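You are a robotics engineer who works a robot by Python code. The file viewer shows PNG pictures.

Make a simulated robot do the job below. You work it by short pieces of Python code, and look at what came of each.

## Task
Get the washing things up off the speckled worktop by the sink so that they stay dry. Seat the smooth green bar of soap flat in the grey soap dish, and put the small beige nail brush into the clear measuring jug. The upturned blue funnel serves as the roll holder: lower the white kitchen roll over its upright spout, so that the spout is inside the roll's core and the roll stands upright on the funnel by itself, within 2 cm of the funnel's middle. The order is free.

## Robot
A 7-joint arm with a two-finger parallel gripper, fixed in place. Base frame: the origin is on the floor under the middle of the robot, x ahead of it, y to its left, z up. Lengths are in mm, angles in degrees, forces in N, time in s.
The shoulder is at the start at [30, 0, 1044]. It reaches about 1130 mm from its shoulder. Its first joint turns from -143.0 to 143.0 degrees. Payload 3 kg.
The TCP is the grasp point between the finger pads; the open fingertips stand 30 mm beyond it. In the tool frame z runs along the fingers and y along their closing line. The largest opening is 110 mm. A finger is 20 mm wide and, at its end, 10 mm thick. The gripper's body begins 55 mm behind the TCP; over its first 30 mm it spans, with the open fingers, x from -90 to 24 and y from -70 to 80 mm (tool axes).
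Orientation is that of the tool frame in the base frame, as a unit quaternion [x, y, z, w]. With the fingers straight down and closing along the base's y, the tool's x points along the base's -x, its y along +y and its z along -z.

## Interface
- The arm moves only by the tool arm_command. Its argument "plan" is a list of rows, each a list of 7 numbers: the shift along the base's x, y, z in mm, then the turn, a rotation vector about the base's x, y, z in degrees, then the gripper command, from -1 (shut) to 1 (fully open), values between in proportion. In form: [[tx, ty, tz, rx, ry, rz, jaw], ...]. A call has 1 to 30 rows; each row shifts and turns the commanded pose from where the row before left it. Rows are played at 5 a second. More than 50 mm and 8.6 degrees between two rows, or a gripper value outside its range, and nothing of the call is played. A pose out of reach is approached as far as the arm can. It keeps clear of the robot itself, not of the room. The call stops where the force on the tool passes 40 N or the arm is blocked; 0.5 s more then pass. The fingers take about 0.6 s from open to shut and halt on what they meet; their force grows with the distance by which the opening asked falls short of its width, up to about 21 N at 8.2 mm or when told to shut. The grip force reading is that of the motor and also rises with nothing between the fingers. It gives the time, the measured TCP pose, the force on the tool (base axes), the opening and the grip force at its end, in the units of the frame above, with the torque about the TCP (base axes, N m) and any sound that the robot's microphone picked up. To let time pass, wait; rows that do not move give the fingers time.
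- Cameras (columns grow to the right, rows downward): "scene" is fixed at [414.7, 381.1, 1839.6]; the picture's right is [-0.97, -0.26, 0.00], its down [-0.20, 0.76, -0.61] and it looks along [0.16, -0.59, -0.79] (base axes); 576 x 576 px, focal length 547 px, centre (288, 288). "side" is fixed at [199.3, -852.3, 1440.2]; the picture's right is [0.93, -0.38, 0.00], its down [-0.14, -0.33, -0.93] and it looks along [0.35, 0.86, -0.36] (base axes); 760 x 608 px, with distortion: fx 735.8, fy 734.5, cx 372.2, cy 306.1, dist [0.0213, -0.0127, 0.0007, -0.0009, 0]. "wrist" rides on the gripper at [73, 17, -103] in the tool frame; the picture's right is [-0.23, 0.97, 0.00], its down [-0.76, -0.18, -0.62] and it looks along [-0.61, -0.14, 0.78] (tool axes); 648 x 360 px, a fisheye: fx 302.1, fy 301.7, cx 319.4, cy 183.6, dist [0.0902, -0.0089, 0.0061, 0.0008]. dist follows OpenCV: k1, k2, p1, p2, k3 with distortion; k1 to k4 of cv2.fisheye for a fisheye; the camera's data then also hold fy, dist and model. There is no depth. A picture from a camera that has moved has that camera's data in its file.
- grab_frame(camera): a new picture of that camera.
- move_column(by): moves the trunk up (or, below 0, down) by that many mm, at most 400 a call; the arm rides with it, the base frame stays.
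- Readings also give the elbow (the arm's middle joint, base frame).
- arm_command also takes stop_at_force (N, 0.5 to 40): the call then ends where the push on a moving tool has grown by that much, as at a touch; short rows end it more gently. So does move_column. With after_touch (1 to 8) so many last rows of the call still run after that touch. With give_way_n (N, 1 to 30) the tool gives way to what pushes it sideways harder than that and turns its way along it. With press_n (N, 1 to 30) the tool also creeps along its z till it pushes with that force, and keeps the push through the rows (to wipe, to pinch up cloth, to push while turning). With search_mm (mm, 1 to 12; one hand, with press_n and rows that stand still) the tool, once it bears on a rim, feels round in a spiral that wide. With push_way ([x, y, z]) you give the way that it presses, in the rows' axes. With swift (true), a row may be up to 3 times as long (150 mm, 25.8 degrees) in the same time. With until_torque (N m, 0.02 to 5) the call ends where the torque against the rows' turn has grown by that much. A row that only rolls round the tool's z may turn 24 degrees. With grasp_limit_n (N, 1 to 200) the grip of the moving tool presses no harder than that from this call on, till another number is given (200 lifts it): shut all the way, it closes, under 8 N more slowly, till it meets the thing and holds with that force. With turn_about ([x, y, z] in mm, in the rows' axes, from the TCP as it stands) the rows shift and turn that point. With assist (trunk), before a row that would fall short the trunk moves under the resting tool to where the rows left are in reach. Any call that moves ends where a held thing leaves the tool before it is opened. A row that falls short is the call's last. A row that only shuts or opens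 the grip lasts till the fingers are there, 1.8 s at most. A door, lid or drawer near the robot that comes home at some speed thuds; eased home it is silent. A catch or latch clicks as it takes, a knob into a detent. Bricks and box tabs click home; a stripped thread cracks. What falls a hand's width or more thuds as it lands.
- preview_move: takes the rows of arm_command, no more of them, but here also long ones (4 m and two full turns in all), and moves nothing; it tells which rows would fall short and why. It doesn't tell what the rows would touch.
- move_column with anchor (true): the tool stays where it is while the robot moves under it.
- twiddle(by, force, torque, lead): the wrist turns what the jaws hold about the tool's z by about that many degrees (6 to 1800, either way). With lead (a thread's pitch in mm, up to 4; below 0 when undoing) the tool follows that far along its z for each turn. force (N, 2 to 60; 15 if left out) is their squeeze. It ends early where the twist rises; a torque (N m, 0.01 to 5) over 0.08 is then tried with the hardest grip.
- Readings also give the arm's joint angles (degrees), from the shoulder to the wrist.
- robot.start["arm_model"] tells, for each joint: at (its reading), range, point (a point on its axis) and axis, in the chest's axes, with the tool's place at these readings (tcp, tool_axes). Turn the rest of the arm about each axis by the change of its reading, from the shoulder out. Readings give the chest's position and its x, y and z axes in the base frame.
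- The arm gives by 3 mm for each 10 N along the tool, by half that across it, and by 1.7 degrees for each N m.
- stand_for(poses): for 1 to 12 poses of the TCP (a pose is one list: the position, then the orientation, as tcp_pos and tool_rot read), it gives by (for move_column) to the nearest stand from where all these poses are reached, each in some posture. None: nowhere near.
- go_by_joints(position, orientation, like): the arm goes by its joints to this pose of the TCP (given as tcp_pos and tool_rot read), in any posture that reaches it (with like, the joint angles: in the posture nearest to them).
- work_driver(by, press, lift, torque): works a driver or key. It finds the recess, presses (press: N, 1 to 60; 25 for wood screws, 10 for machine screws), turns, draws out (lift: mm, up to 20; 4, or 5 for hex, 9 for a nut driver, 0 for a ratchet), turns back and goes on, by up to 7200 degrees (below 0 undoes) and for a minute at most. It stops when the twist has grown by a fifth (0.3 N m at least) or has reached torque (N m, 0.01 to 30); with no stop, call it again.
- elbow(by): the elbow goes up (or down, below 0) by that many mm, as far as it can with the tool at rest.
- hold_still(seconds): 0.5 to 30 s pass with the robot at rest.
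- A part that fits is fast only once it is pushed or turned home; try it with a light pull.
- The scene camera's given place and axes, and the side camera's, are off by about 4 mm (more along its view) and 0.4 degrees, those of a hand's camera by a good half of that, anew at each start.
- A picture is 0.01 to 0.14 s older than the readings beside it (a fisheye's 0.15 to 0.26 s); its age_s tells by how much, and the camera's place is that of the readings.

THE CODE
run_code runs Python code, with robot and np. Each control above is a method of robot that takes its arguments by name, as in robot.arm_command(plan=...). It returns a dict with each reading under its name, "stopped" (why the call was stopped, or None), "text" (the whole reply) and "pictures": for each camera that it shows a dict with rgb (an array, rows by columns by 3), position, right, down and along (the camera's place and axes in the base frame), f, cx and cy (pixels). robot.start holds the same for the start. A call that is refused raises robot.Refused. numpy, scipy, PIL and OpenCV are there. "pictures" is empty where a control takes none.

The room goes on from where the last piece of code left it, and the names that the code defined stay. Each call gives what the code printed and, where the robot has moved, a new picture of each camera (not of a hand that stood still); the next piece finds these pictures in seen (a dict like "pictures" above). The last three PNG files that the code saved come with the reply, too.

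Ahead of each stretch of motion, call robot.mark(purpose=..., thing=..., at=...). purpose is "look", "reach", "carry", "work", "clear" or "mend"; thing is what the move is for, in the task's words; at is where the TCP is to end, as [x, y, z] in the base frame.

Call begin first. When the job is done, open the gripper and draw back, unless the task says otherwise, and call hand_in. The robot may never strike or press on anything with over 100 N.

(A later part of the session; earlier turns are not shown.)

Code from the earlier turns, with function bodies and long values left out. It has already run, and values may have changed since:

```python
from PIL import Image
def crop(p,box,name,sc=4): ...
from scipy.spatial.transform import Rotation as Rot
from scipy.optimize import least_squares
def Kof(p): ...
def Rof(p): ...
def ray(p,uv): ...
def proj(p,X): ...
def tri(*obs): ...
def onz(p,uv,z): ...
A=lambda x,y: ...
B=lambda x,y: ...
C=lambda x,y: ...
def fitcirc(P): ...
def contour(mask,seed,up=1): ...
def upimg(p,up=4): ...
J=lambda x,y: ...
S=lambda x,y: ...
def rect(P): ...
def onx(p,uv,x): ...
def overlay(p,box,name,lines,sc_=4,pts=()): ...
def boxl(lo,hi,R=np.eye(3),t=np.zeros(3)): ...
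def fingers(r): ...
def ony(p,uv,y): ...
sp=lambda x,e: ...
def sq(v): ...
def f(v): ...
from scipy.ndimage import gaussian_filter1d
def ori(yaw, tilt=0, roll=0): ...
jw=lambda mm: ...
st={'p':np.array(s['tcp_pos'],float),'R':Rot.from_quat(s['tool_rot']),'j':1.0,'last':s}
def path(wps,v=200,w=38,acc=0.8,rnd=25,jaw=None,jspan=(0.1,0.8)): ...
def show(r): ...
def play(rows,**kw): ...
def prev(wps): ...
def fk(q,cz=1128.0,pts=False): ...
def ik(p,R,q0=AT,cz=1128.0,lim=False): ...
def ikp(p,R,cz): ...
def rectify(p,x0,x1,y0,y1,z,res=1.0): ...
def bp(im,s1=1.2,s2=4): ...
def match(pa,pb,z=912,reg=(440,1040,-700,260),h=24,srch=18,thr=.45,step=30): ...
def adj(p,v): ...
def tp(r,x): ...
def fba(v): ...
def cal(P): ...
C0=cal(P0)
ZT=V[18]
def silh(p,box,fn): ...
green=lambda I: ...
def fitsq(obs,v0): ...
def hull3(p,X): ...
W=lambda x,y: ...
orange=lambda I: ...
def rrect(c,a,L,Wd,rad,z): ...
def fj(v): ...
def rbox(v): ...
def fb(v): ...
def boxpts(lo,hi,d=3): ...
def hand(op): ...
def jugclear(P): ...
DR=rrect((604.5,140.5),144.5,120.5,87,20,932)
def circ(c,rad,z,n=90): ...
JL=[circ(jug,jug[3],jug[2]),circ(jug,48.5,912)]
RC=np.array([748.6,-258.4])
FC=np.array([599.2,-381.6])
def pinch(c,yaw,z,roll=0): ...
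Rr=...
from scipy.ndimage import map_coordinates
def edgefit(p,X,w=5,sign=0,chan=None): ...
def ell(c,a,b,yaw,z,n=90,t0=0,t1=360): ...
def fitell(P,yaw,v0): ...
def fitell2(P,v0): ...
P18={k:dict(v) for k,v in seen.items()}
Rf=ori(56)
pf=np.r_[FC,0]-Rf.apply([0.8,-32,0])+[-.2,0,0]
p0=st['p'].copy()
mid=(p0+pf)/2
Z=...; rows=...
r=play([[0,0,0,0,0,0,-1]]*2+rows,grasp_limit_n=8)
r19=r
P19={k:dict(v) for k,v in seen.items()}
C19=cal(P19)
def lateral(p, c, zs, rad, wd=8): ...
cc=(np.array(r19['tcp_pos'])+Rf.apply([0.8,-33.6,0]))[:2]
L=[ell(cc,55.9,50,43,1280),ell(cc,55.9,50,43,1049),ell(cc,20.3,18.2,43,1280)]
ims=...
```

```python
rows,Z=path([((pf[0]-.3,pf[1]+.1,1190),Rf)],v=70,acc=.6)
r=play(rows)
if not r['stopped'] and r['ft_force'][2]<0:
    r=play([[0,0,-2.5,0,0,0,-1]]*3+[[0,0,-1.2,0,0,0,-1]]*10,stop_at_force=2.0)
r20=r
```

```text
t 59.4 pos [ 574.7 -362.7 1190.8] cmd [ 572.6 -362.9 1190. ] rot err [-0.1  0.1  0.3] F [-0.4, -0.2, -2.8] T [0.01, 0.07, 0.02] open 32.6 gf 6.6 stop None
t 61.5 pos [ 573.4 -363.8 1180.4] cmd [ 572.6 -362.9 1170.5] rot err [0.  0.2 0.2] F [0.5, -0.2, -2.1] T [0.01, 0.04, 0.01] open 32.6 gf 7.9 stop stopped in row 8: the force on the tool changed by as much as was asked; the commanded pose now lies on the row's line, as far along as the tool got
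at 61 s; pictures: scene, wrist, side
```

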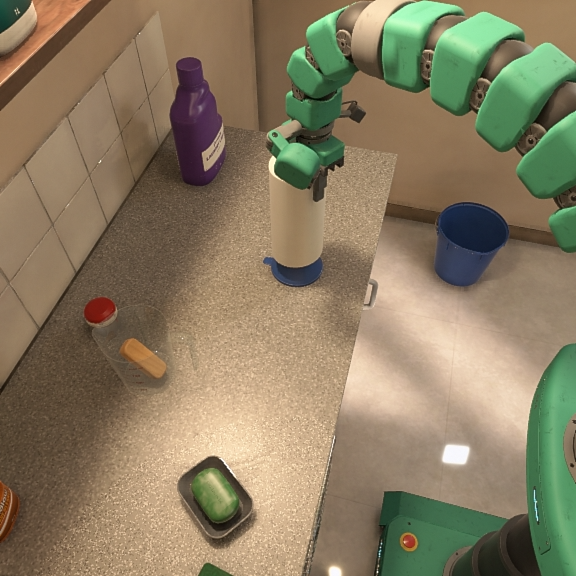

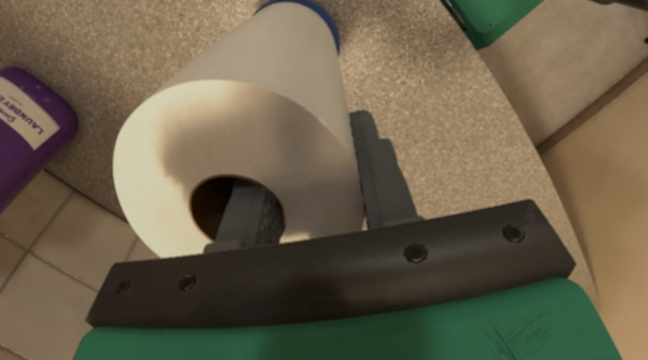

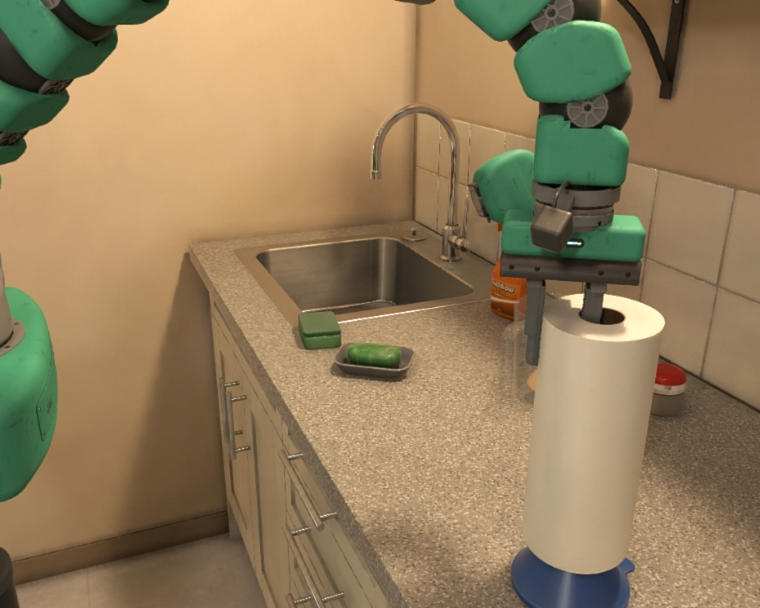

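```python
P20={k:dict(v) for k,v in seen.items()};C20=cal(P20)
def lean(C,rad=53,ztop=1150):
    for k in ('side','scene'):
        n,o=lateral(C[k],FC,np.arange(980,ztop,20),rad,7);print(k,'centre',o[:,1],'half',o[:,2])
lean(C20)
st['p']=np.array([572.6,-362.9,1179.3]);st['R']=Rf
ty=Rf.apply([0,1,0])
robot.mark(purpose="carry",thing="white kitchen roll seated on the funnel",at=[float(x) for x in st['p']+2.6*ty+[0,0,-3.2]])
rows=[[*(ty*a+[0,0,b]),0,0,0,j] for a,b,j in ((.5,-1.2,-1),(1.1,-1,jw(35.8)),(1,-1,jw(35.8)),(0,0,jw(35.8)),(0,0,jw(35.8)))]
r=play([[float(x) for x in q] for q in rows]); r21=r; print(r['text'])
```

```text
side centre [-1.1 -1.9 -1.8 -2.7 -1.3  1.   1.1  1.2  1.4] half [52.9 52.5 52.9 55.5 52.2 50.2 50.1 50.1 49.9]
scene centre [-1.3 -2.6 -1.7 -1.  -2.1 -1.3 -1.1 -3.  -3.8] half [55.2 55.6 57.6 54.  54.1 54.4 54.2 51.8 52.1]
t 62.9 pos [ 571.1 -362.4 1177.9] cmd [ 570.4 -361.4 1176.1] rot err [0.1 0.3 0.1] F [-0.1, -0.3, -0.1] T [0.02, 0.02, 0.01] open 37.4 gf 5.3 stop None
time: 62.9
tcp_pos: [571.1, -362.4, 1177.9]
tool_rot: [-0.47, 0.883, 0.002, -0.002]
ft_force: [-0.1, -0.3, -0.1]
mean force: [0.16, 0.21, 0.02]
torque: [0.02, 0.02, 0.01]
opening: 37.4
gripper_force: 5.3
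joint angles: [33.6, 16.7, 0.1, 13.2, -0.3, 25.8, -89.9]
elbow: [389.6, -239.4, 1514.3]
joints allow a turn about the tool's z of: [260.0, -80.0]
trunk travel left (down, up): [-489.0, 1.0]
chest position: [1.2, 0.9, 1194.7]
chest axes: [[1.0, 0.0, -0.0007], [0.0, 1.0, 0.0001], [0.0007, -0.0001, 1.0]]
at 63 s; pictures: scene, wrist, side
```

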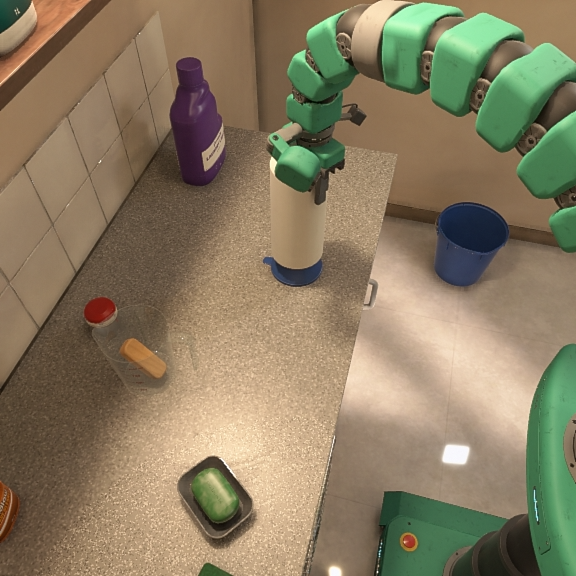

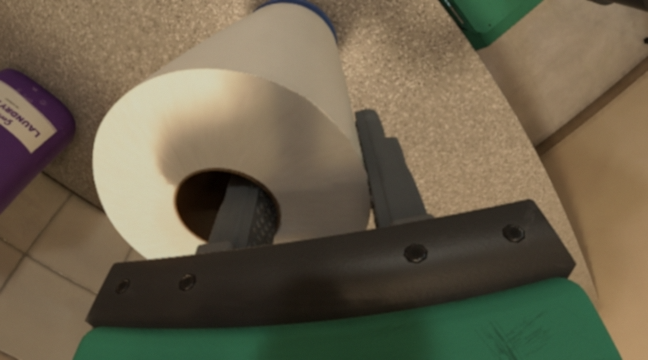

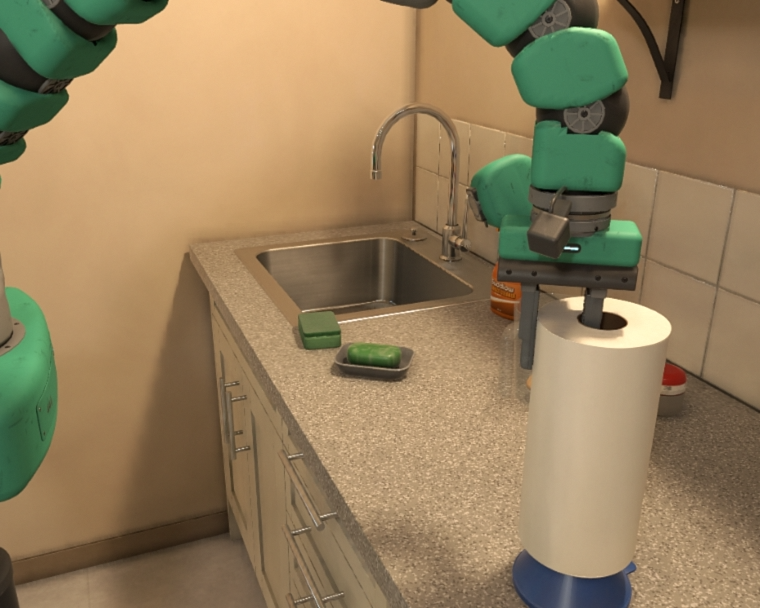

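```python
P21={k:dict(v) for k,v in seen.items()};C21=cal(P21)
def lean(C,rad=55.8,ztop=1170,wd=4):
    for k in ('side','scene'):
        n,o=lateral(C[k],FC,np.arange(980,ztop,20),rad,wd);print(k,'centre',o[:,1],'half',o[:,2],'\n   L',o[:,3],'R',o[:,4])
lean(C21,wd=5)
def pic(C,name,zb=965.5):
    L=[circ(FC,55.8,zb+231),circ(FC,55.8,zb),circ(FC,20.3,zb+231),circ(FC,57,ZT+2)]
    ims=[overlay(C['side'],(490,288,690,608),None,L,3),overlay(C['scene'],(250,135,350,295),None,L,6),overlay(C['wrist'],(80,0,400,320),None,L,3)]
    Image.fromarray(np.hstack([np.array(i) for i in ims])).save(name)
pic(C21,'q.png')
for C in (C0,C21):
    e=edgefit(C['scene'],ell(FC,57,57,104,ZT+3,40,115,245),2.5);print('funnel',fitcirc(onz(C['scene'],e,ZT+3)))
```

```text
side centre [-1.1  1.1 -1.9  0.3  1.7 -1.6  1.9  2.   2.   2.2] half [57.5 55.4 58.3 58.6 55.1 58.5 55.  55.  55.  54.8] 
   L [-58.6 -54.3 -60.2 -58.3 -53.5 -60.1 -53.2 -52.9 -53.  -52.6] R [56.4 56.4 56.4 58.9 56.8 56.9 56.9 57.  57.  57. ]
scene centre [-1.2 -1.  -1.8  1.6  0.2  0.6  0.3 -0.9  0.6  1.3] half [55.2 57.2 57.8 56.5 55.9 54.5 55.4 53.7 54.8 54.9] 
   L [-56.5 -58.2 -59.6 -54.9 -55.6 -53.9 -55.1 -54.7 -54.2 -53.6] R [54.  56.2 56.  58.2 56.1 55.2 55.7 52.8 55.4 56.2]
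funnel (array([ 599.4, -379.8,   57.6]), np.float64(0.3847919289169166))
funnel (array([ 600.5, -381.4,   58. ]), np.float64(0.4234435825865065))
at 63 s; pictures: none, as the robot has not moved
```

View /workdir/runs/start0/q.png

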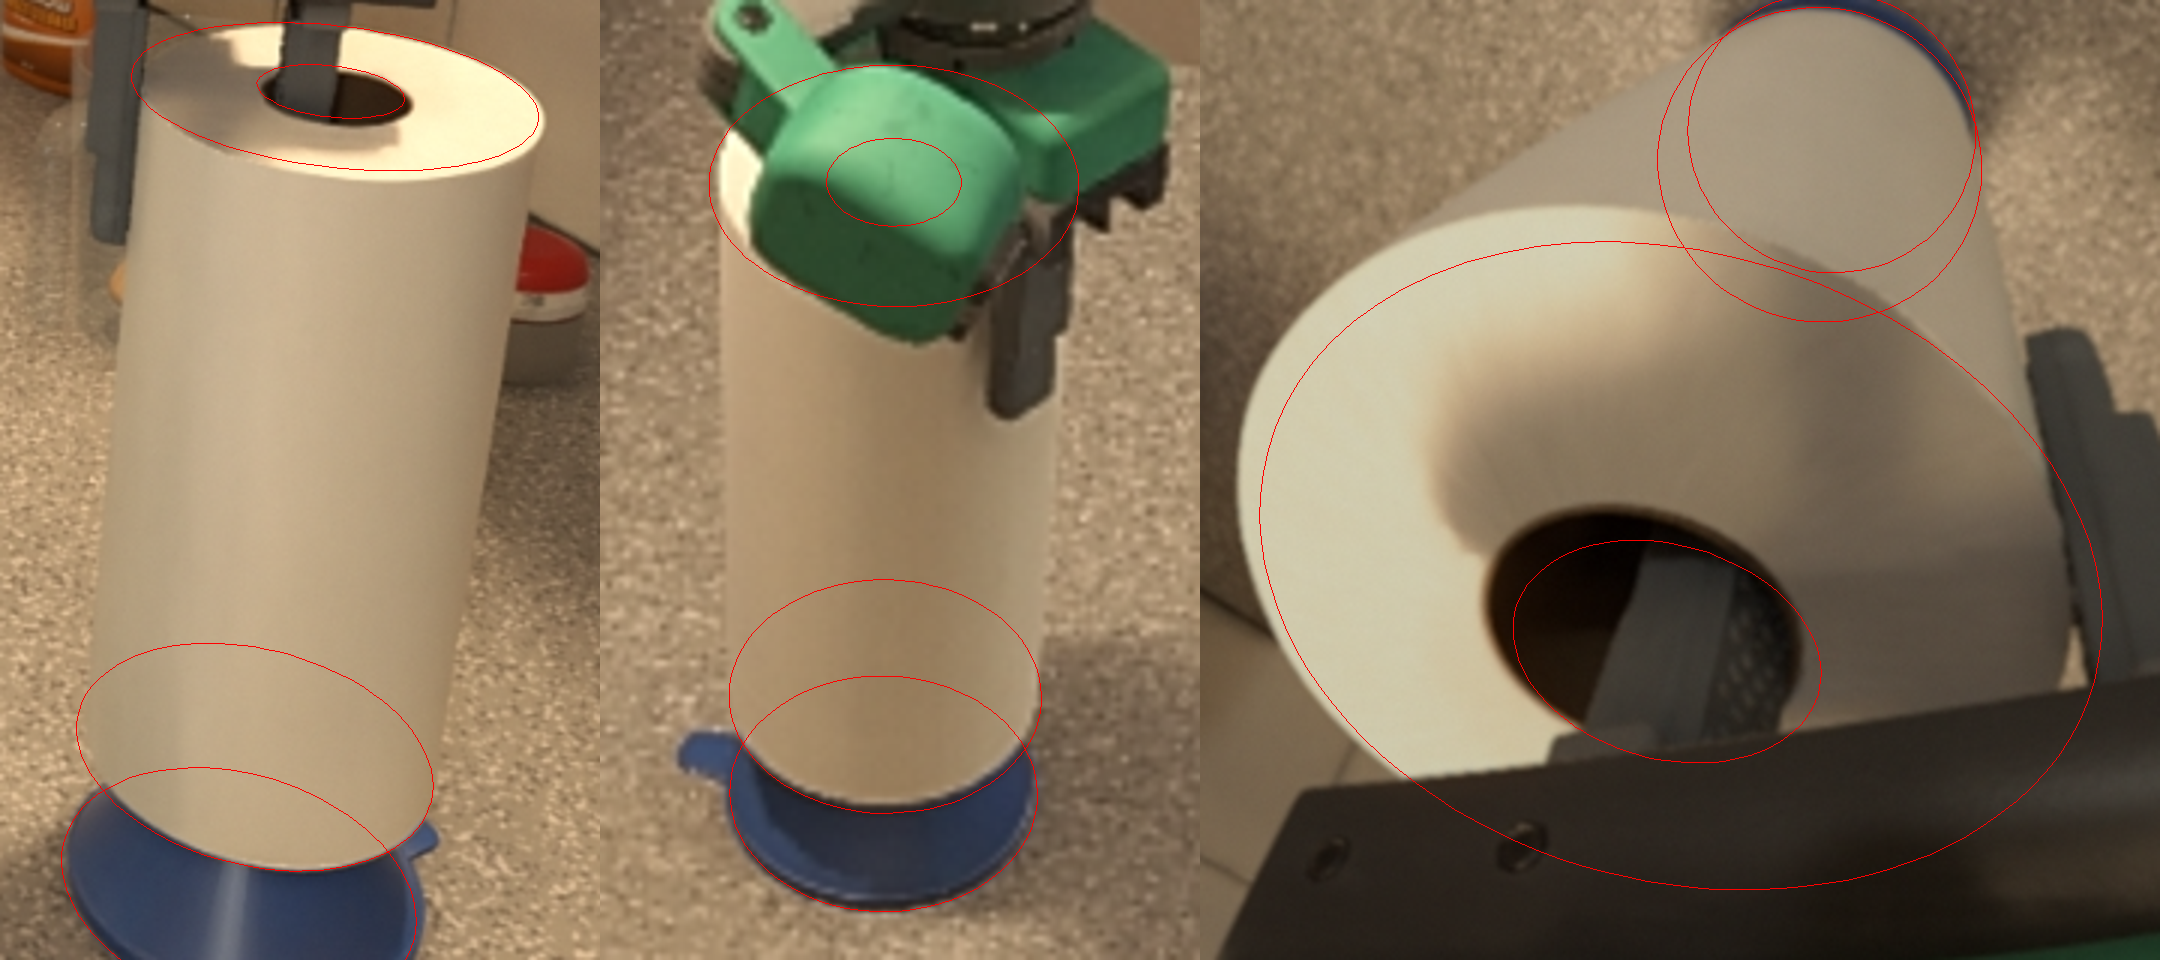

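```python
rows=[[.6,1.4,-.4,0,0,0,jw(35.8)],[.7,1.4,-.4,0,0,0,jw(35.8)],[0,0,0,0,0,0,jw(35.8)],[0,0,0,0,0,0,jw(42)],[0,0,0,0,0,0,jw(57)]]
r=play(rows); r22=r
```

```text
t 64.2 pos [ 572.2 -359.6 1177. ] cmd [ 571.7 -358.6 1175.3] rot err [ 0.1 -0.1  0.1] F [0.9, 0.3, -0.3] T [0.01, 0.0, -0.03] open 56.9 gf 0.0 stop None
at 64 s; pictures: scene, wrist, side
```

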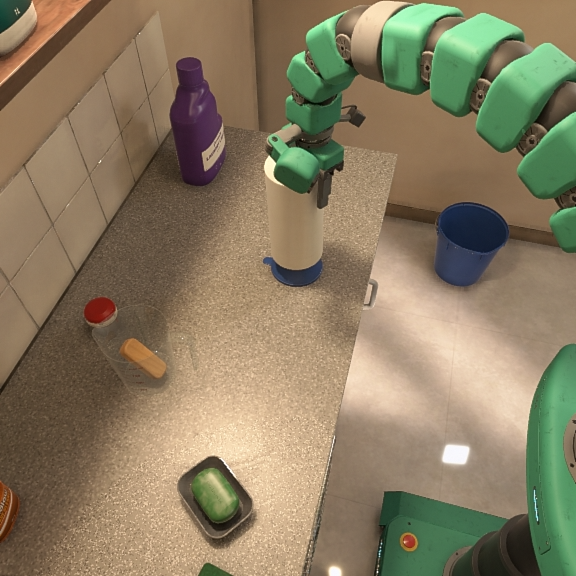

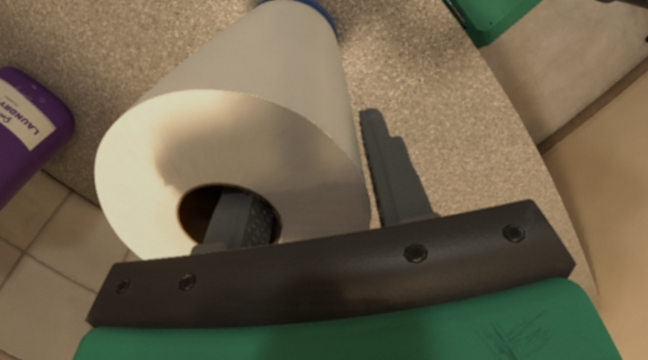

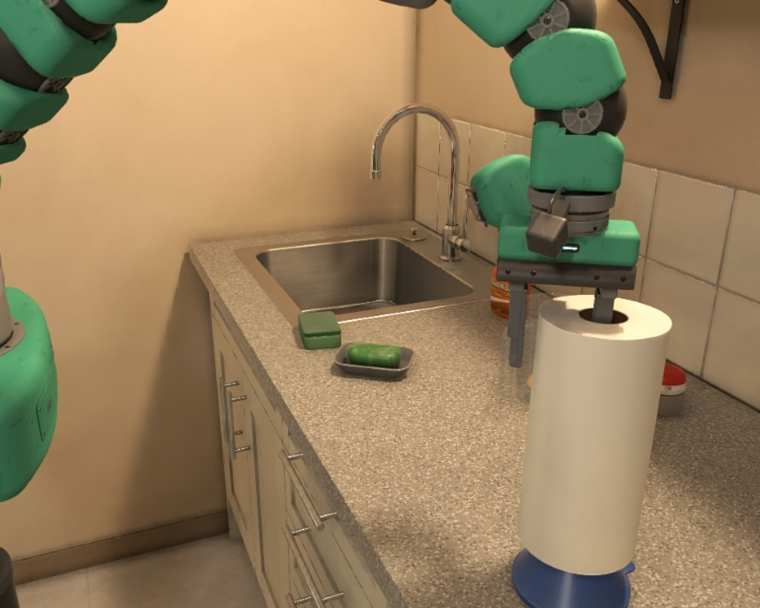

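```python
P22={k:dict(v) for k,v in seen.items()};C22=cal(P22)
def grab(): return {k:robot.grab_frame(camera=k)['pictures'][k] for k in ('scene','side','wrist')}
def topc(C,z=1196.5):
    out=[]
    c=FC.copy()
    for it in range(3):
        e=edgefit(C['side'],ell(c,55.6,55.6,50,z,60,-150,-10),8-2.5*it);P=onz(C['side'],e,z-1.2)
        c=least_squares(lambda v:np.hypot(P[:,0]-v[0],P[:,1]-v[1])-55.6,c,loss='cauchy',f_scale=.5).x
    out.append(c-FC)
    for it in range(3):
        e=edgefit(C['wrist'],ell(c,55.6,55.6,56,z,60,-110,10),12-4*it);P=onz(C['wrist'],e,z)
        c=least_squares(lambda v:np.hypot(P[:,0]-v[0],P[:,1]-v[1])-55.6,c,loss='cauchy',f_scale=.5).x
    out.append(c-FC);return out
print(topc(C21),topc(C22))
r=robot.hold_still(seconds=2);print(r['text'])
P23=grab();C23=cal(P23);print(topc(C23));pic(C23,'r.png')
```

```text
[array([ 1.5, -2.3]), array([-0.9, -4.3])] [array([10.2,  8.2]), array([10.9,  5.8])]
time: 66.2
tcp_pos: [572.4, -359.6, 1177.1]
tool_rot: [-0.47, 0.883, 0.0, 0.001]
ft_force: [1.1, -0.6, 0.5]
mean force: [-0.05, 0.05, -0.21]
torque: [0.04, -0.02, 0.02]
opening: 56.9
gripper_force: 0.1
joint angles: [33.4, 16.6, 0.1, 13.3, -0.1, 25.6, -89.7]
elbow: [391.9, -239.7, 1516.4]
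trunk travel left (down, up): [-489.0, 1.0]
chest position: [-0.1, 1.5, 1195.5]
chest axes: [[1.0, 0.0, -0.0006], [0.0, 1.0, 0.0], [0.0006, 0.0, 1.0]]
[array([9.3, 5.2]), array([10.4,  3.4])]
at 66 s; pictures: scene, wrist, side
```

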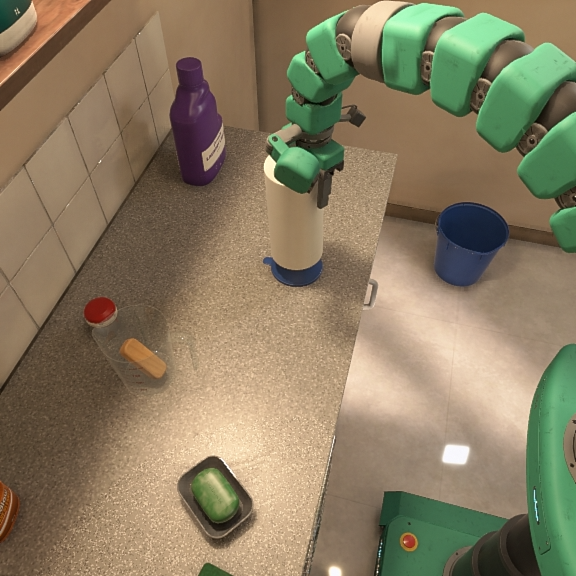

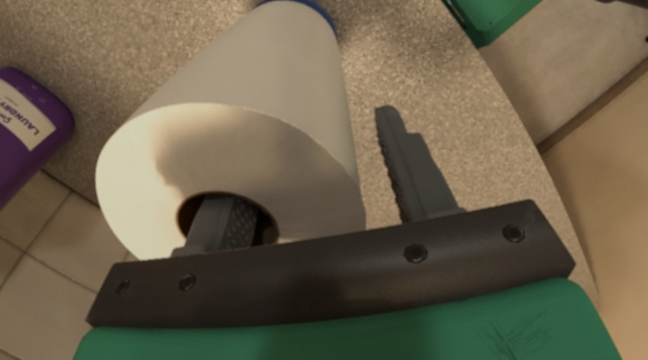

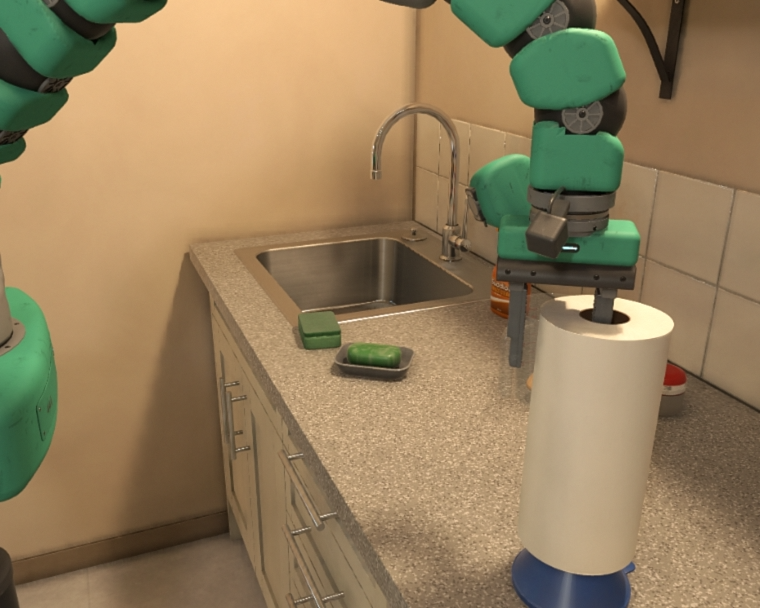

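```python
def rollgeo(v,rad=55.6):
    b=np.array([v[0],v[1],v[2]]);ax=np.array([v[3],v[4],np.sqrt(231**2-v[3]**2-v[4]**2)]);R=Rot.align_vectors([ax],[[0,0,1]])[0]
    def ring(h,a0,a1,n=60,rr=rad):
        t=np.radians(np.linspace(a0,a1,n));return R.apply(np.c_[rr*np.cos(t),rr*np.sin(t),np.full(n,h)])+b
    return b,R,ring
def fitroll(C,v,yaw=56,wrist=True,full=False):
    arcs=[('side',231,175,400,55.6),('side',0,180,280,55.6),('scene',0,50,160,55.6),('side',231,180,380,20.3)]
    arcs+=[('scene',231,0,360,55.6)] if full else [('scene',231,-15,50,55.6)]
    if wrist: arcs+=[('wrist',231,yaw+165,yaw+275,55.6),('wrist',231,yaw+150,yaw+280,20.3)]
    v=np.array(v,float)
    for wd in (6,4,2.5,2):
        b,R,ring=rollgeo(v);E=[edgefit(C[k],ring(h,a0,a1,40,rr),wd*{'scene':.7,'side':1,'wrist':3}[k]) for k,h,a0,a1,rr in arcs]
        def f(v):
            b,R,ring=rollgeo(v);n=R.apply([0,0,1]);out=[]
            for (k,h,a0,a1,rr),e in zip(arcs,E):
                if len(e)<2: continue
                d=ray(C[k],e);o=C[k]['position'];c=b+h*n;X=o+d*(((c-o)@n)/(d@n))[:,None]
                out+=list((np.linalg.norm(X-c,axis=1)-rr)*np.sqrt(np.abs(d@n)))
            return out
        rs=least_squares(f,v,loss='soft_l1',f_scale=.7);v=rs.x
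    print('bottom',v[:2]-FC,'z',round(v[2],1),'lean vec',v[3:],'deg',round(float(np.degrees(np.hypot(*v[3:])/231)),1),'top',v[:2]+v[3:]-FC,'res',round(float(np.median(np.abs(rs.fun))),2))
    return v
v21=fitroll(C21,[600,-382,965,-2,-4]);v23=fitroll(C23,[600,-382,965,11,7])
def pic2(C,v,name):
    b,R,ring=rollgeo(v);L=[ring(0,0,360),ring(231,0,360),ring(231,0,360,rr=20.3),circ(FC,57,ZT+2)]
    ims=[overlay(C['side'],(490,288,690,608),None,L,3),overlay(C['scene'],(255,135,335,295),None,L,6),overlay(C['wrist'],(85,0,375,320),None,L,3)]
    Image.fromarray(np.hstack([np.array(i) for i in ims])).save(name)
pic2(C23,v23,'r.png')
print('core top in tool',Rf.inv().apply(np.r_[v23[:2]+v23[3:],1196]-np.array(r['tcp_pos'])))
```

```text
bottom [ 3.1 -1.2] z 965.8 lean vec [-4.6 -3.4] deg 1.4 top [-1.5 -4.6] res 0.31
bottom [2.9 0. ] z 965.6 lean vec [5.5 3. ] deg 1.5 top [8.3 3.1] res 0.33
core top in tool [ -4.  -39.7 -18.9]
at 66 s; pictures: r.png
```

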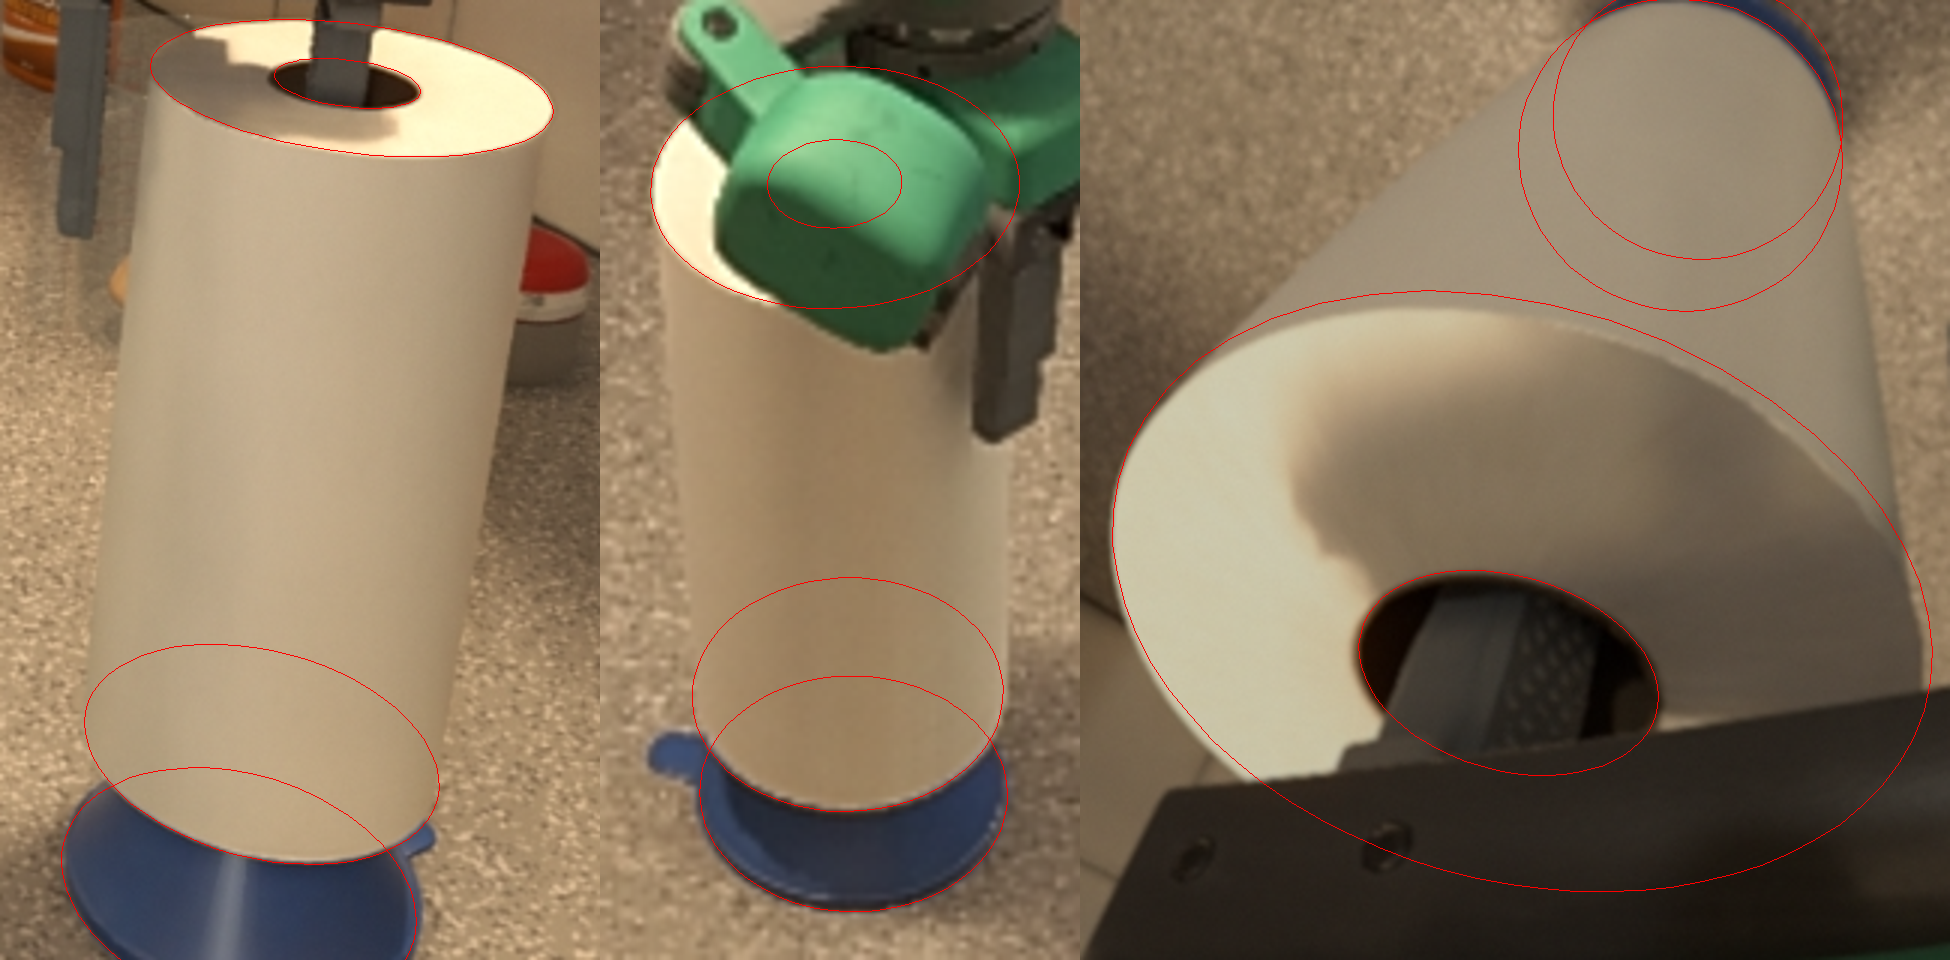

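```python
pc=st['p']+Rf.apply([-5,-4.5,0])+[0,0,18]
robot.mark(purpose="clear",thing="white kitchen roll",at=[float(pc[0]),float(pc[1]),1260])
rows,Z=path([(pc,Rf)],v=30,acc=.4)
r=play(rows+[[0,0,0,0,0,0,st['j']]]*3); r24=r
P24=grab();C24=cal(P24);v24=fitroll(C24,v23);pic2(C24,v24,'s.png')
print('core top in tool',Rf.inv().apply(np.r_[v24[:2]+v24[3:],1196]-np.array(r['tcp_pos'])))
```

```text
t 68.1 pos [ 578.6 -355.8 1194. ] cmd [ 578.3 -357.  1193.3] rot err [ 0.1 -0.1  0.1] F [0.4, -1.2, -0.1] T [-0.04, 0.02, 0.0] open 56.9 gf 0.0 stop None
bottom [ 3. -0.] z 965.5 lean vec [4.9 3.3] deg 1.5 top [7.9 3.3] res 0.26
core top in tool [  2.7 -36.2  -2. ]
at 68 s; pictures: scene, wrist, side, s.png
```

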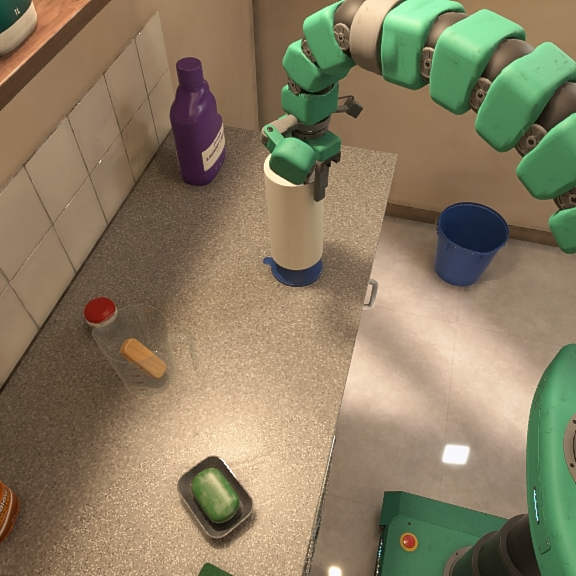

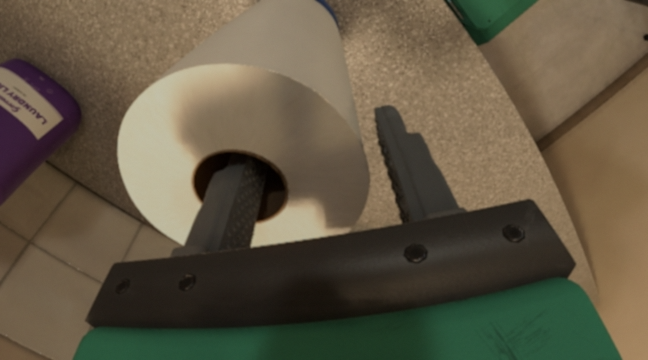

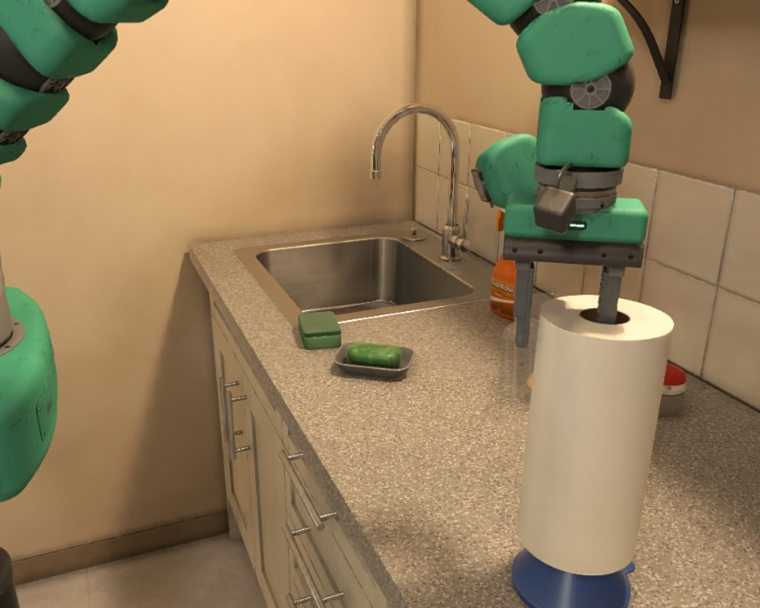

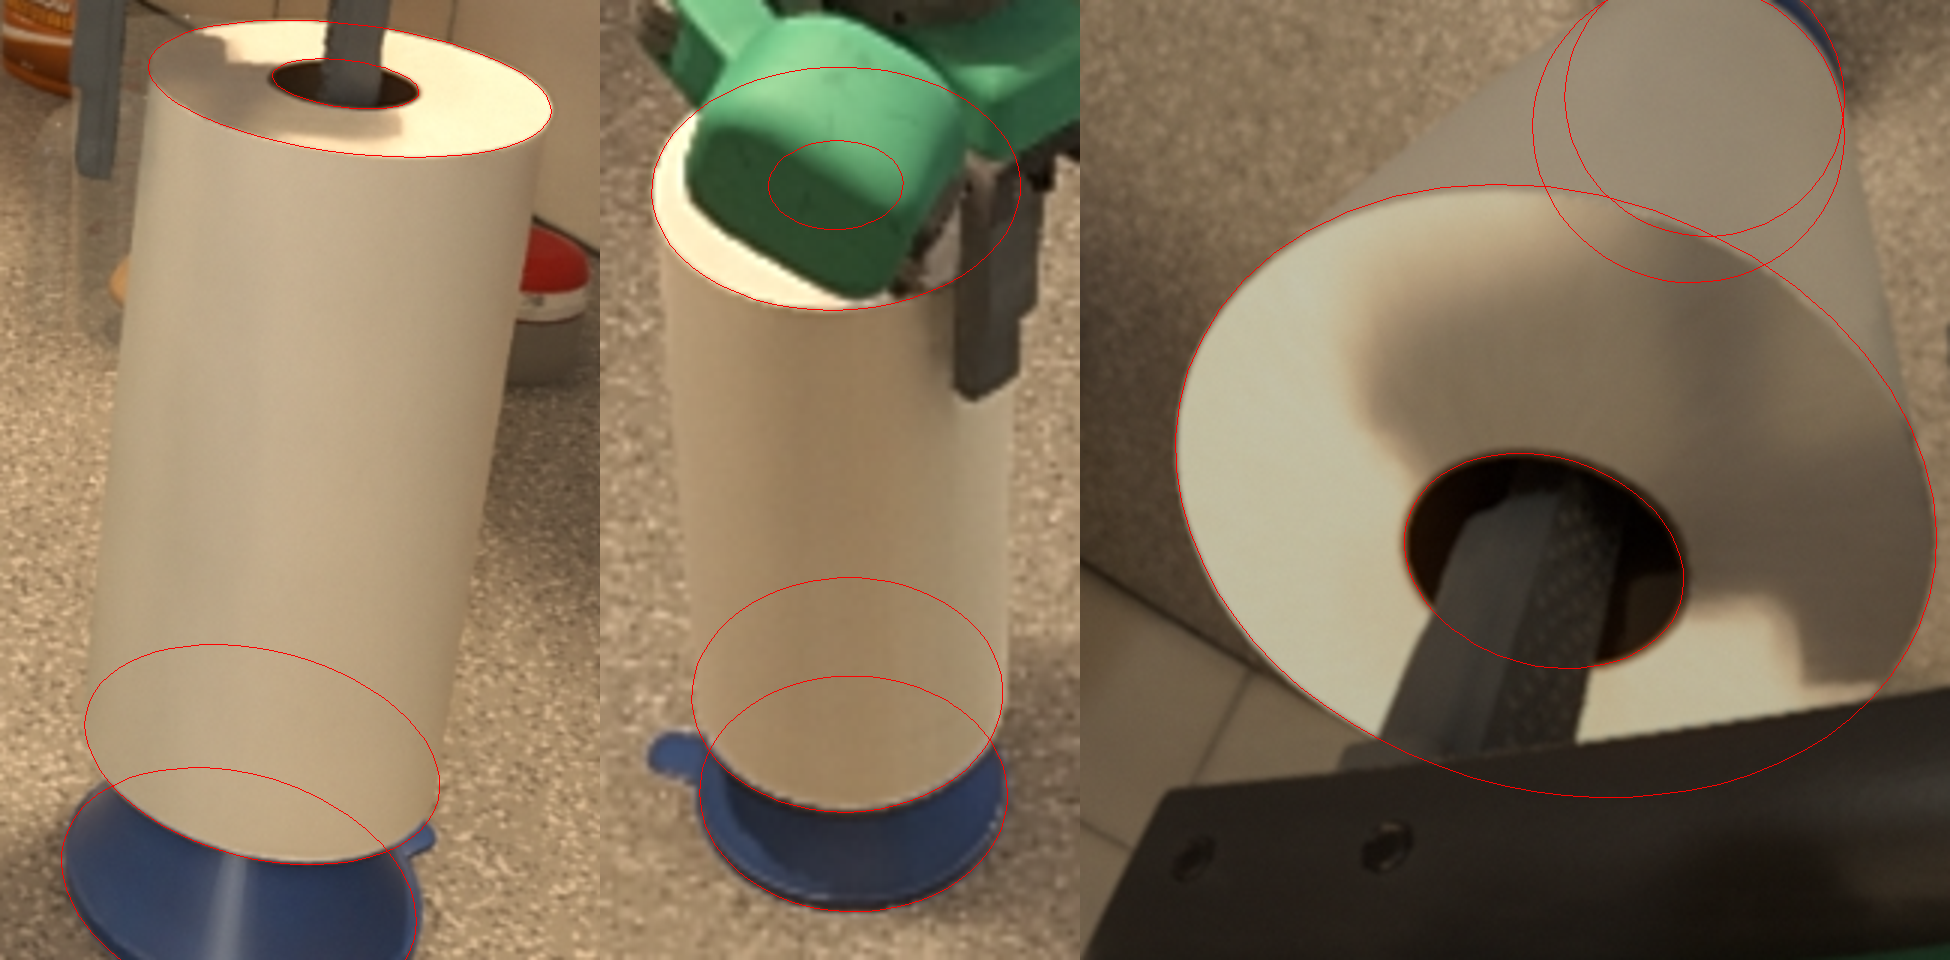

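```python
robot.mark(purpose="clear",thing="white kitchen roll",at=[460,-280,1340])
rows,Z=path([((pc[0]-.7,pc[1]-1,1275),Rf,90),((460,-280,1340),Rf)],v=150,acc=.7,rnd=18,jaw=1.0,jspan=(.55,.95))
t=robot.preview_move(plan=rows)['text'];print(t);print(Z[:7,:3])
if 'every row' in t:
    r=play(rows)
    C25=cal(grab());v25=fitroll(C25,v24,wrist=False,full=True)
    robot.hold_still(seconds=3)
    P26=grab();C26=cal(P26);v26=fitroll(C26,v24,wrist=False,full=True)
    e=edgefit(C26['scene'],ell(FC,57,57,104,ZT+3,40,115,245),2.5);print('funnel',fitcirc(onz(C26['scene'],e,ZT+3)))
    ims=[overlay(C26['side'],(290,290,600,430),None,[DR],5),overlay(C26['scene'],(70,280,330,560),None,[DR]+JL,3).resize((650,700))]
    Image.fromarray(np.hstack([np.array(i) for i in ims])).save('t.png')
    fitsq([(C26['scene'],silh(P26['scene'],(185,460,250,530),green)),(C26['side'],silh(P26['side'],(340,338,408,372),green))],[604,140,931,144,84,55,25,.5,.6])
```

```text
every row is in reach
[[ 578.3 -357.  1193.3]
 [ 578.3 -357.  1194.4]
 [ 578.2 -357.1 1200.9]
 [ 578.1 -357.3 1214.3]
 [ 577.9 -357.5 1230.8]
 [ 577.8 -357.7 1247.5]
 [ 576.5 -357.1 1263.9]]
t 71.4 pos [ 461.1 -279.4 1341.3] cmd [ 460. -280. 1340.] rot err [ 0.4 -0.2  0.2] F [0.7, 0.1, 0.2] T [-0.03, 0.02, -0.01] open 109.6 gf 0.1 stop None
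bottom [2.8 0.1] z 965.7 lean vec [4.7 2.9] deg 1.4 top [7.5 2.9] res 0.3
bottom [2.8 0.1] z 965.7 lean vec [4.7 2.8] deg 1.4 top [7.5 2.9] res 0.3
funnel (array([ 600.1, -381.2,   58.3]), np.float64(0.4441899933656332))
[603.2  139.85 934.65 143.11  83.89  57.6   12.59   0.     0.66] 0.3721817209175032
at 74 s; pictures: scene, wrist, side
```

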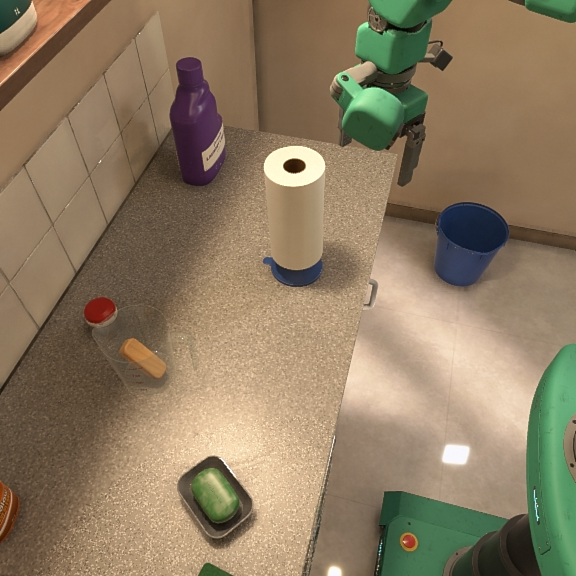

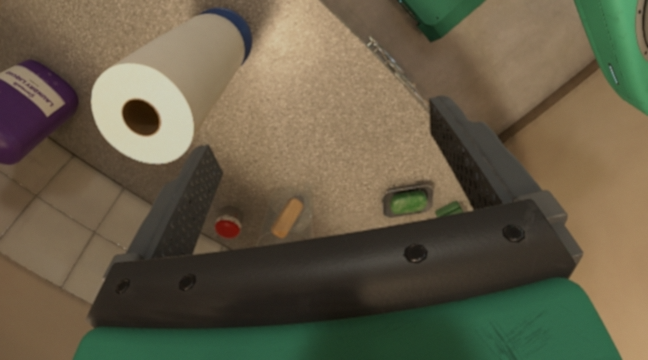

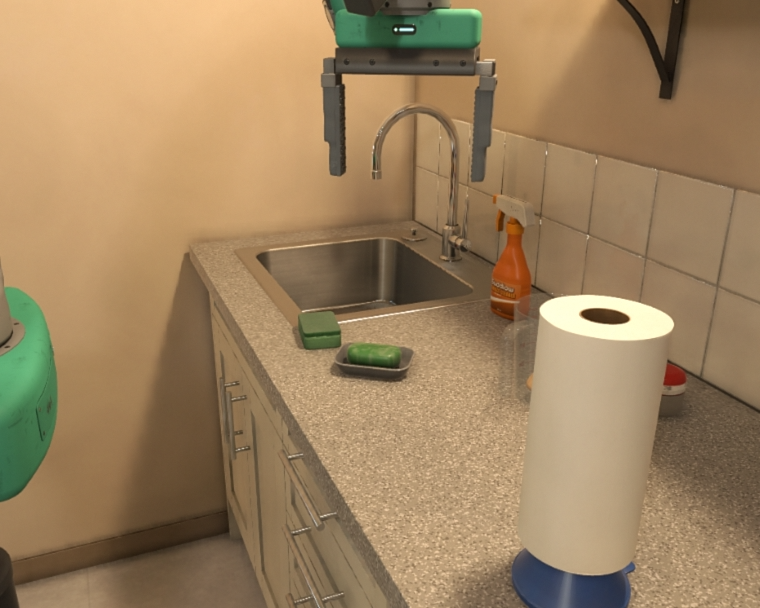

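Request:
hand_in()

```text
Handed in.
```

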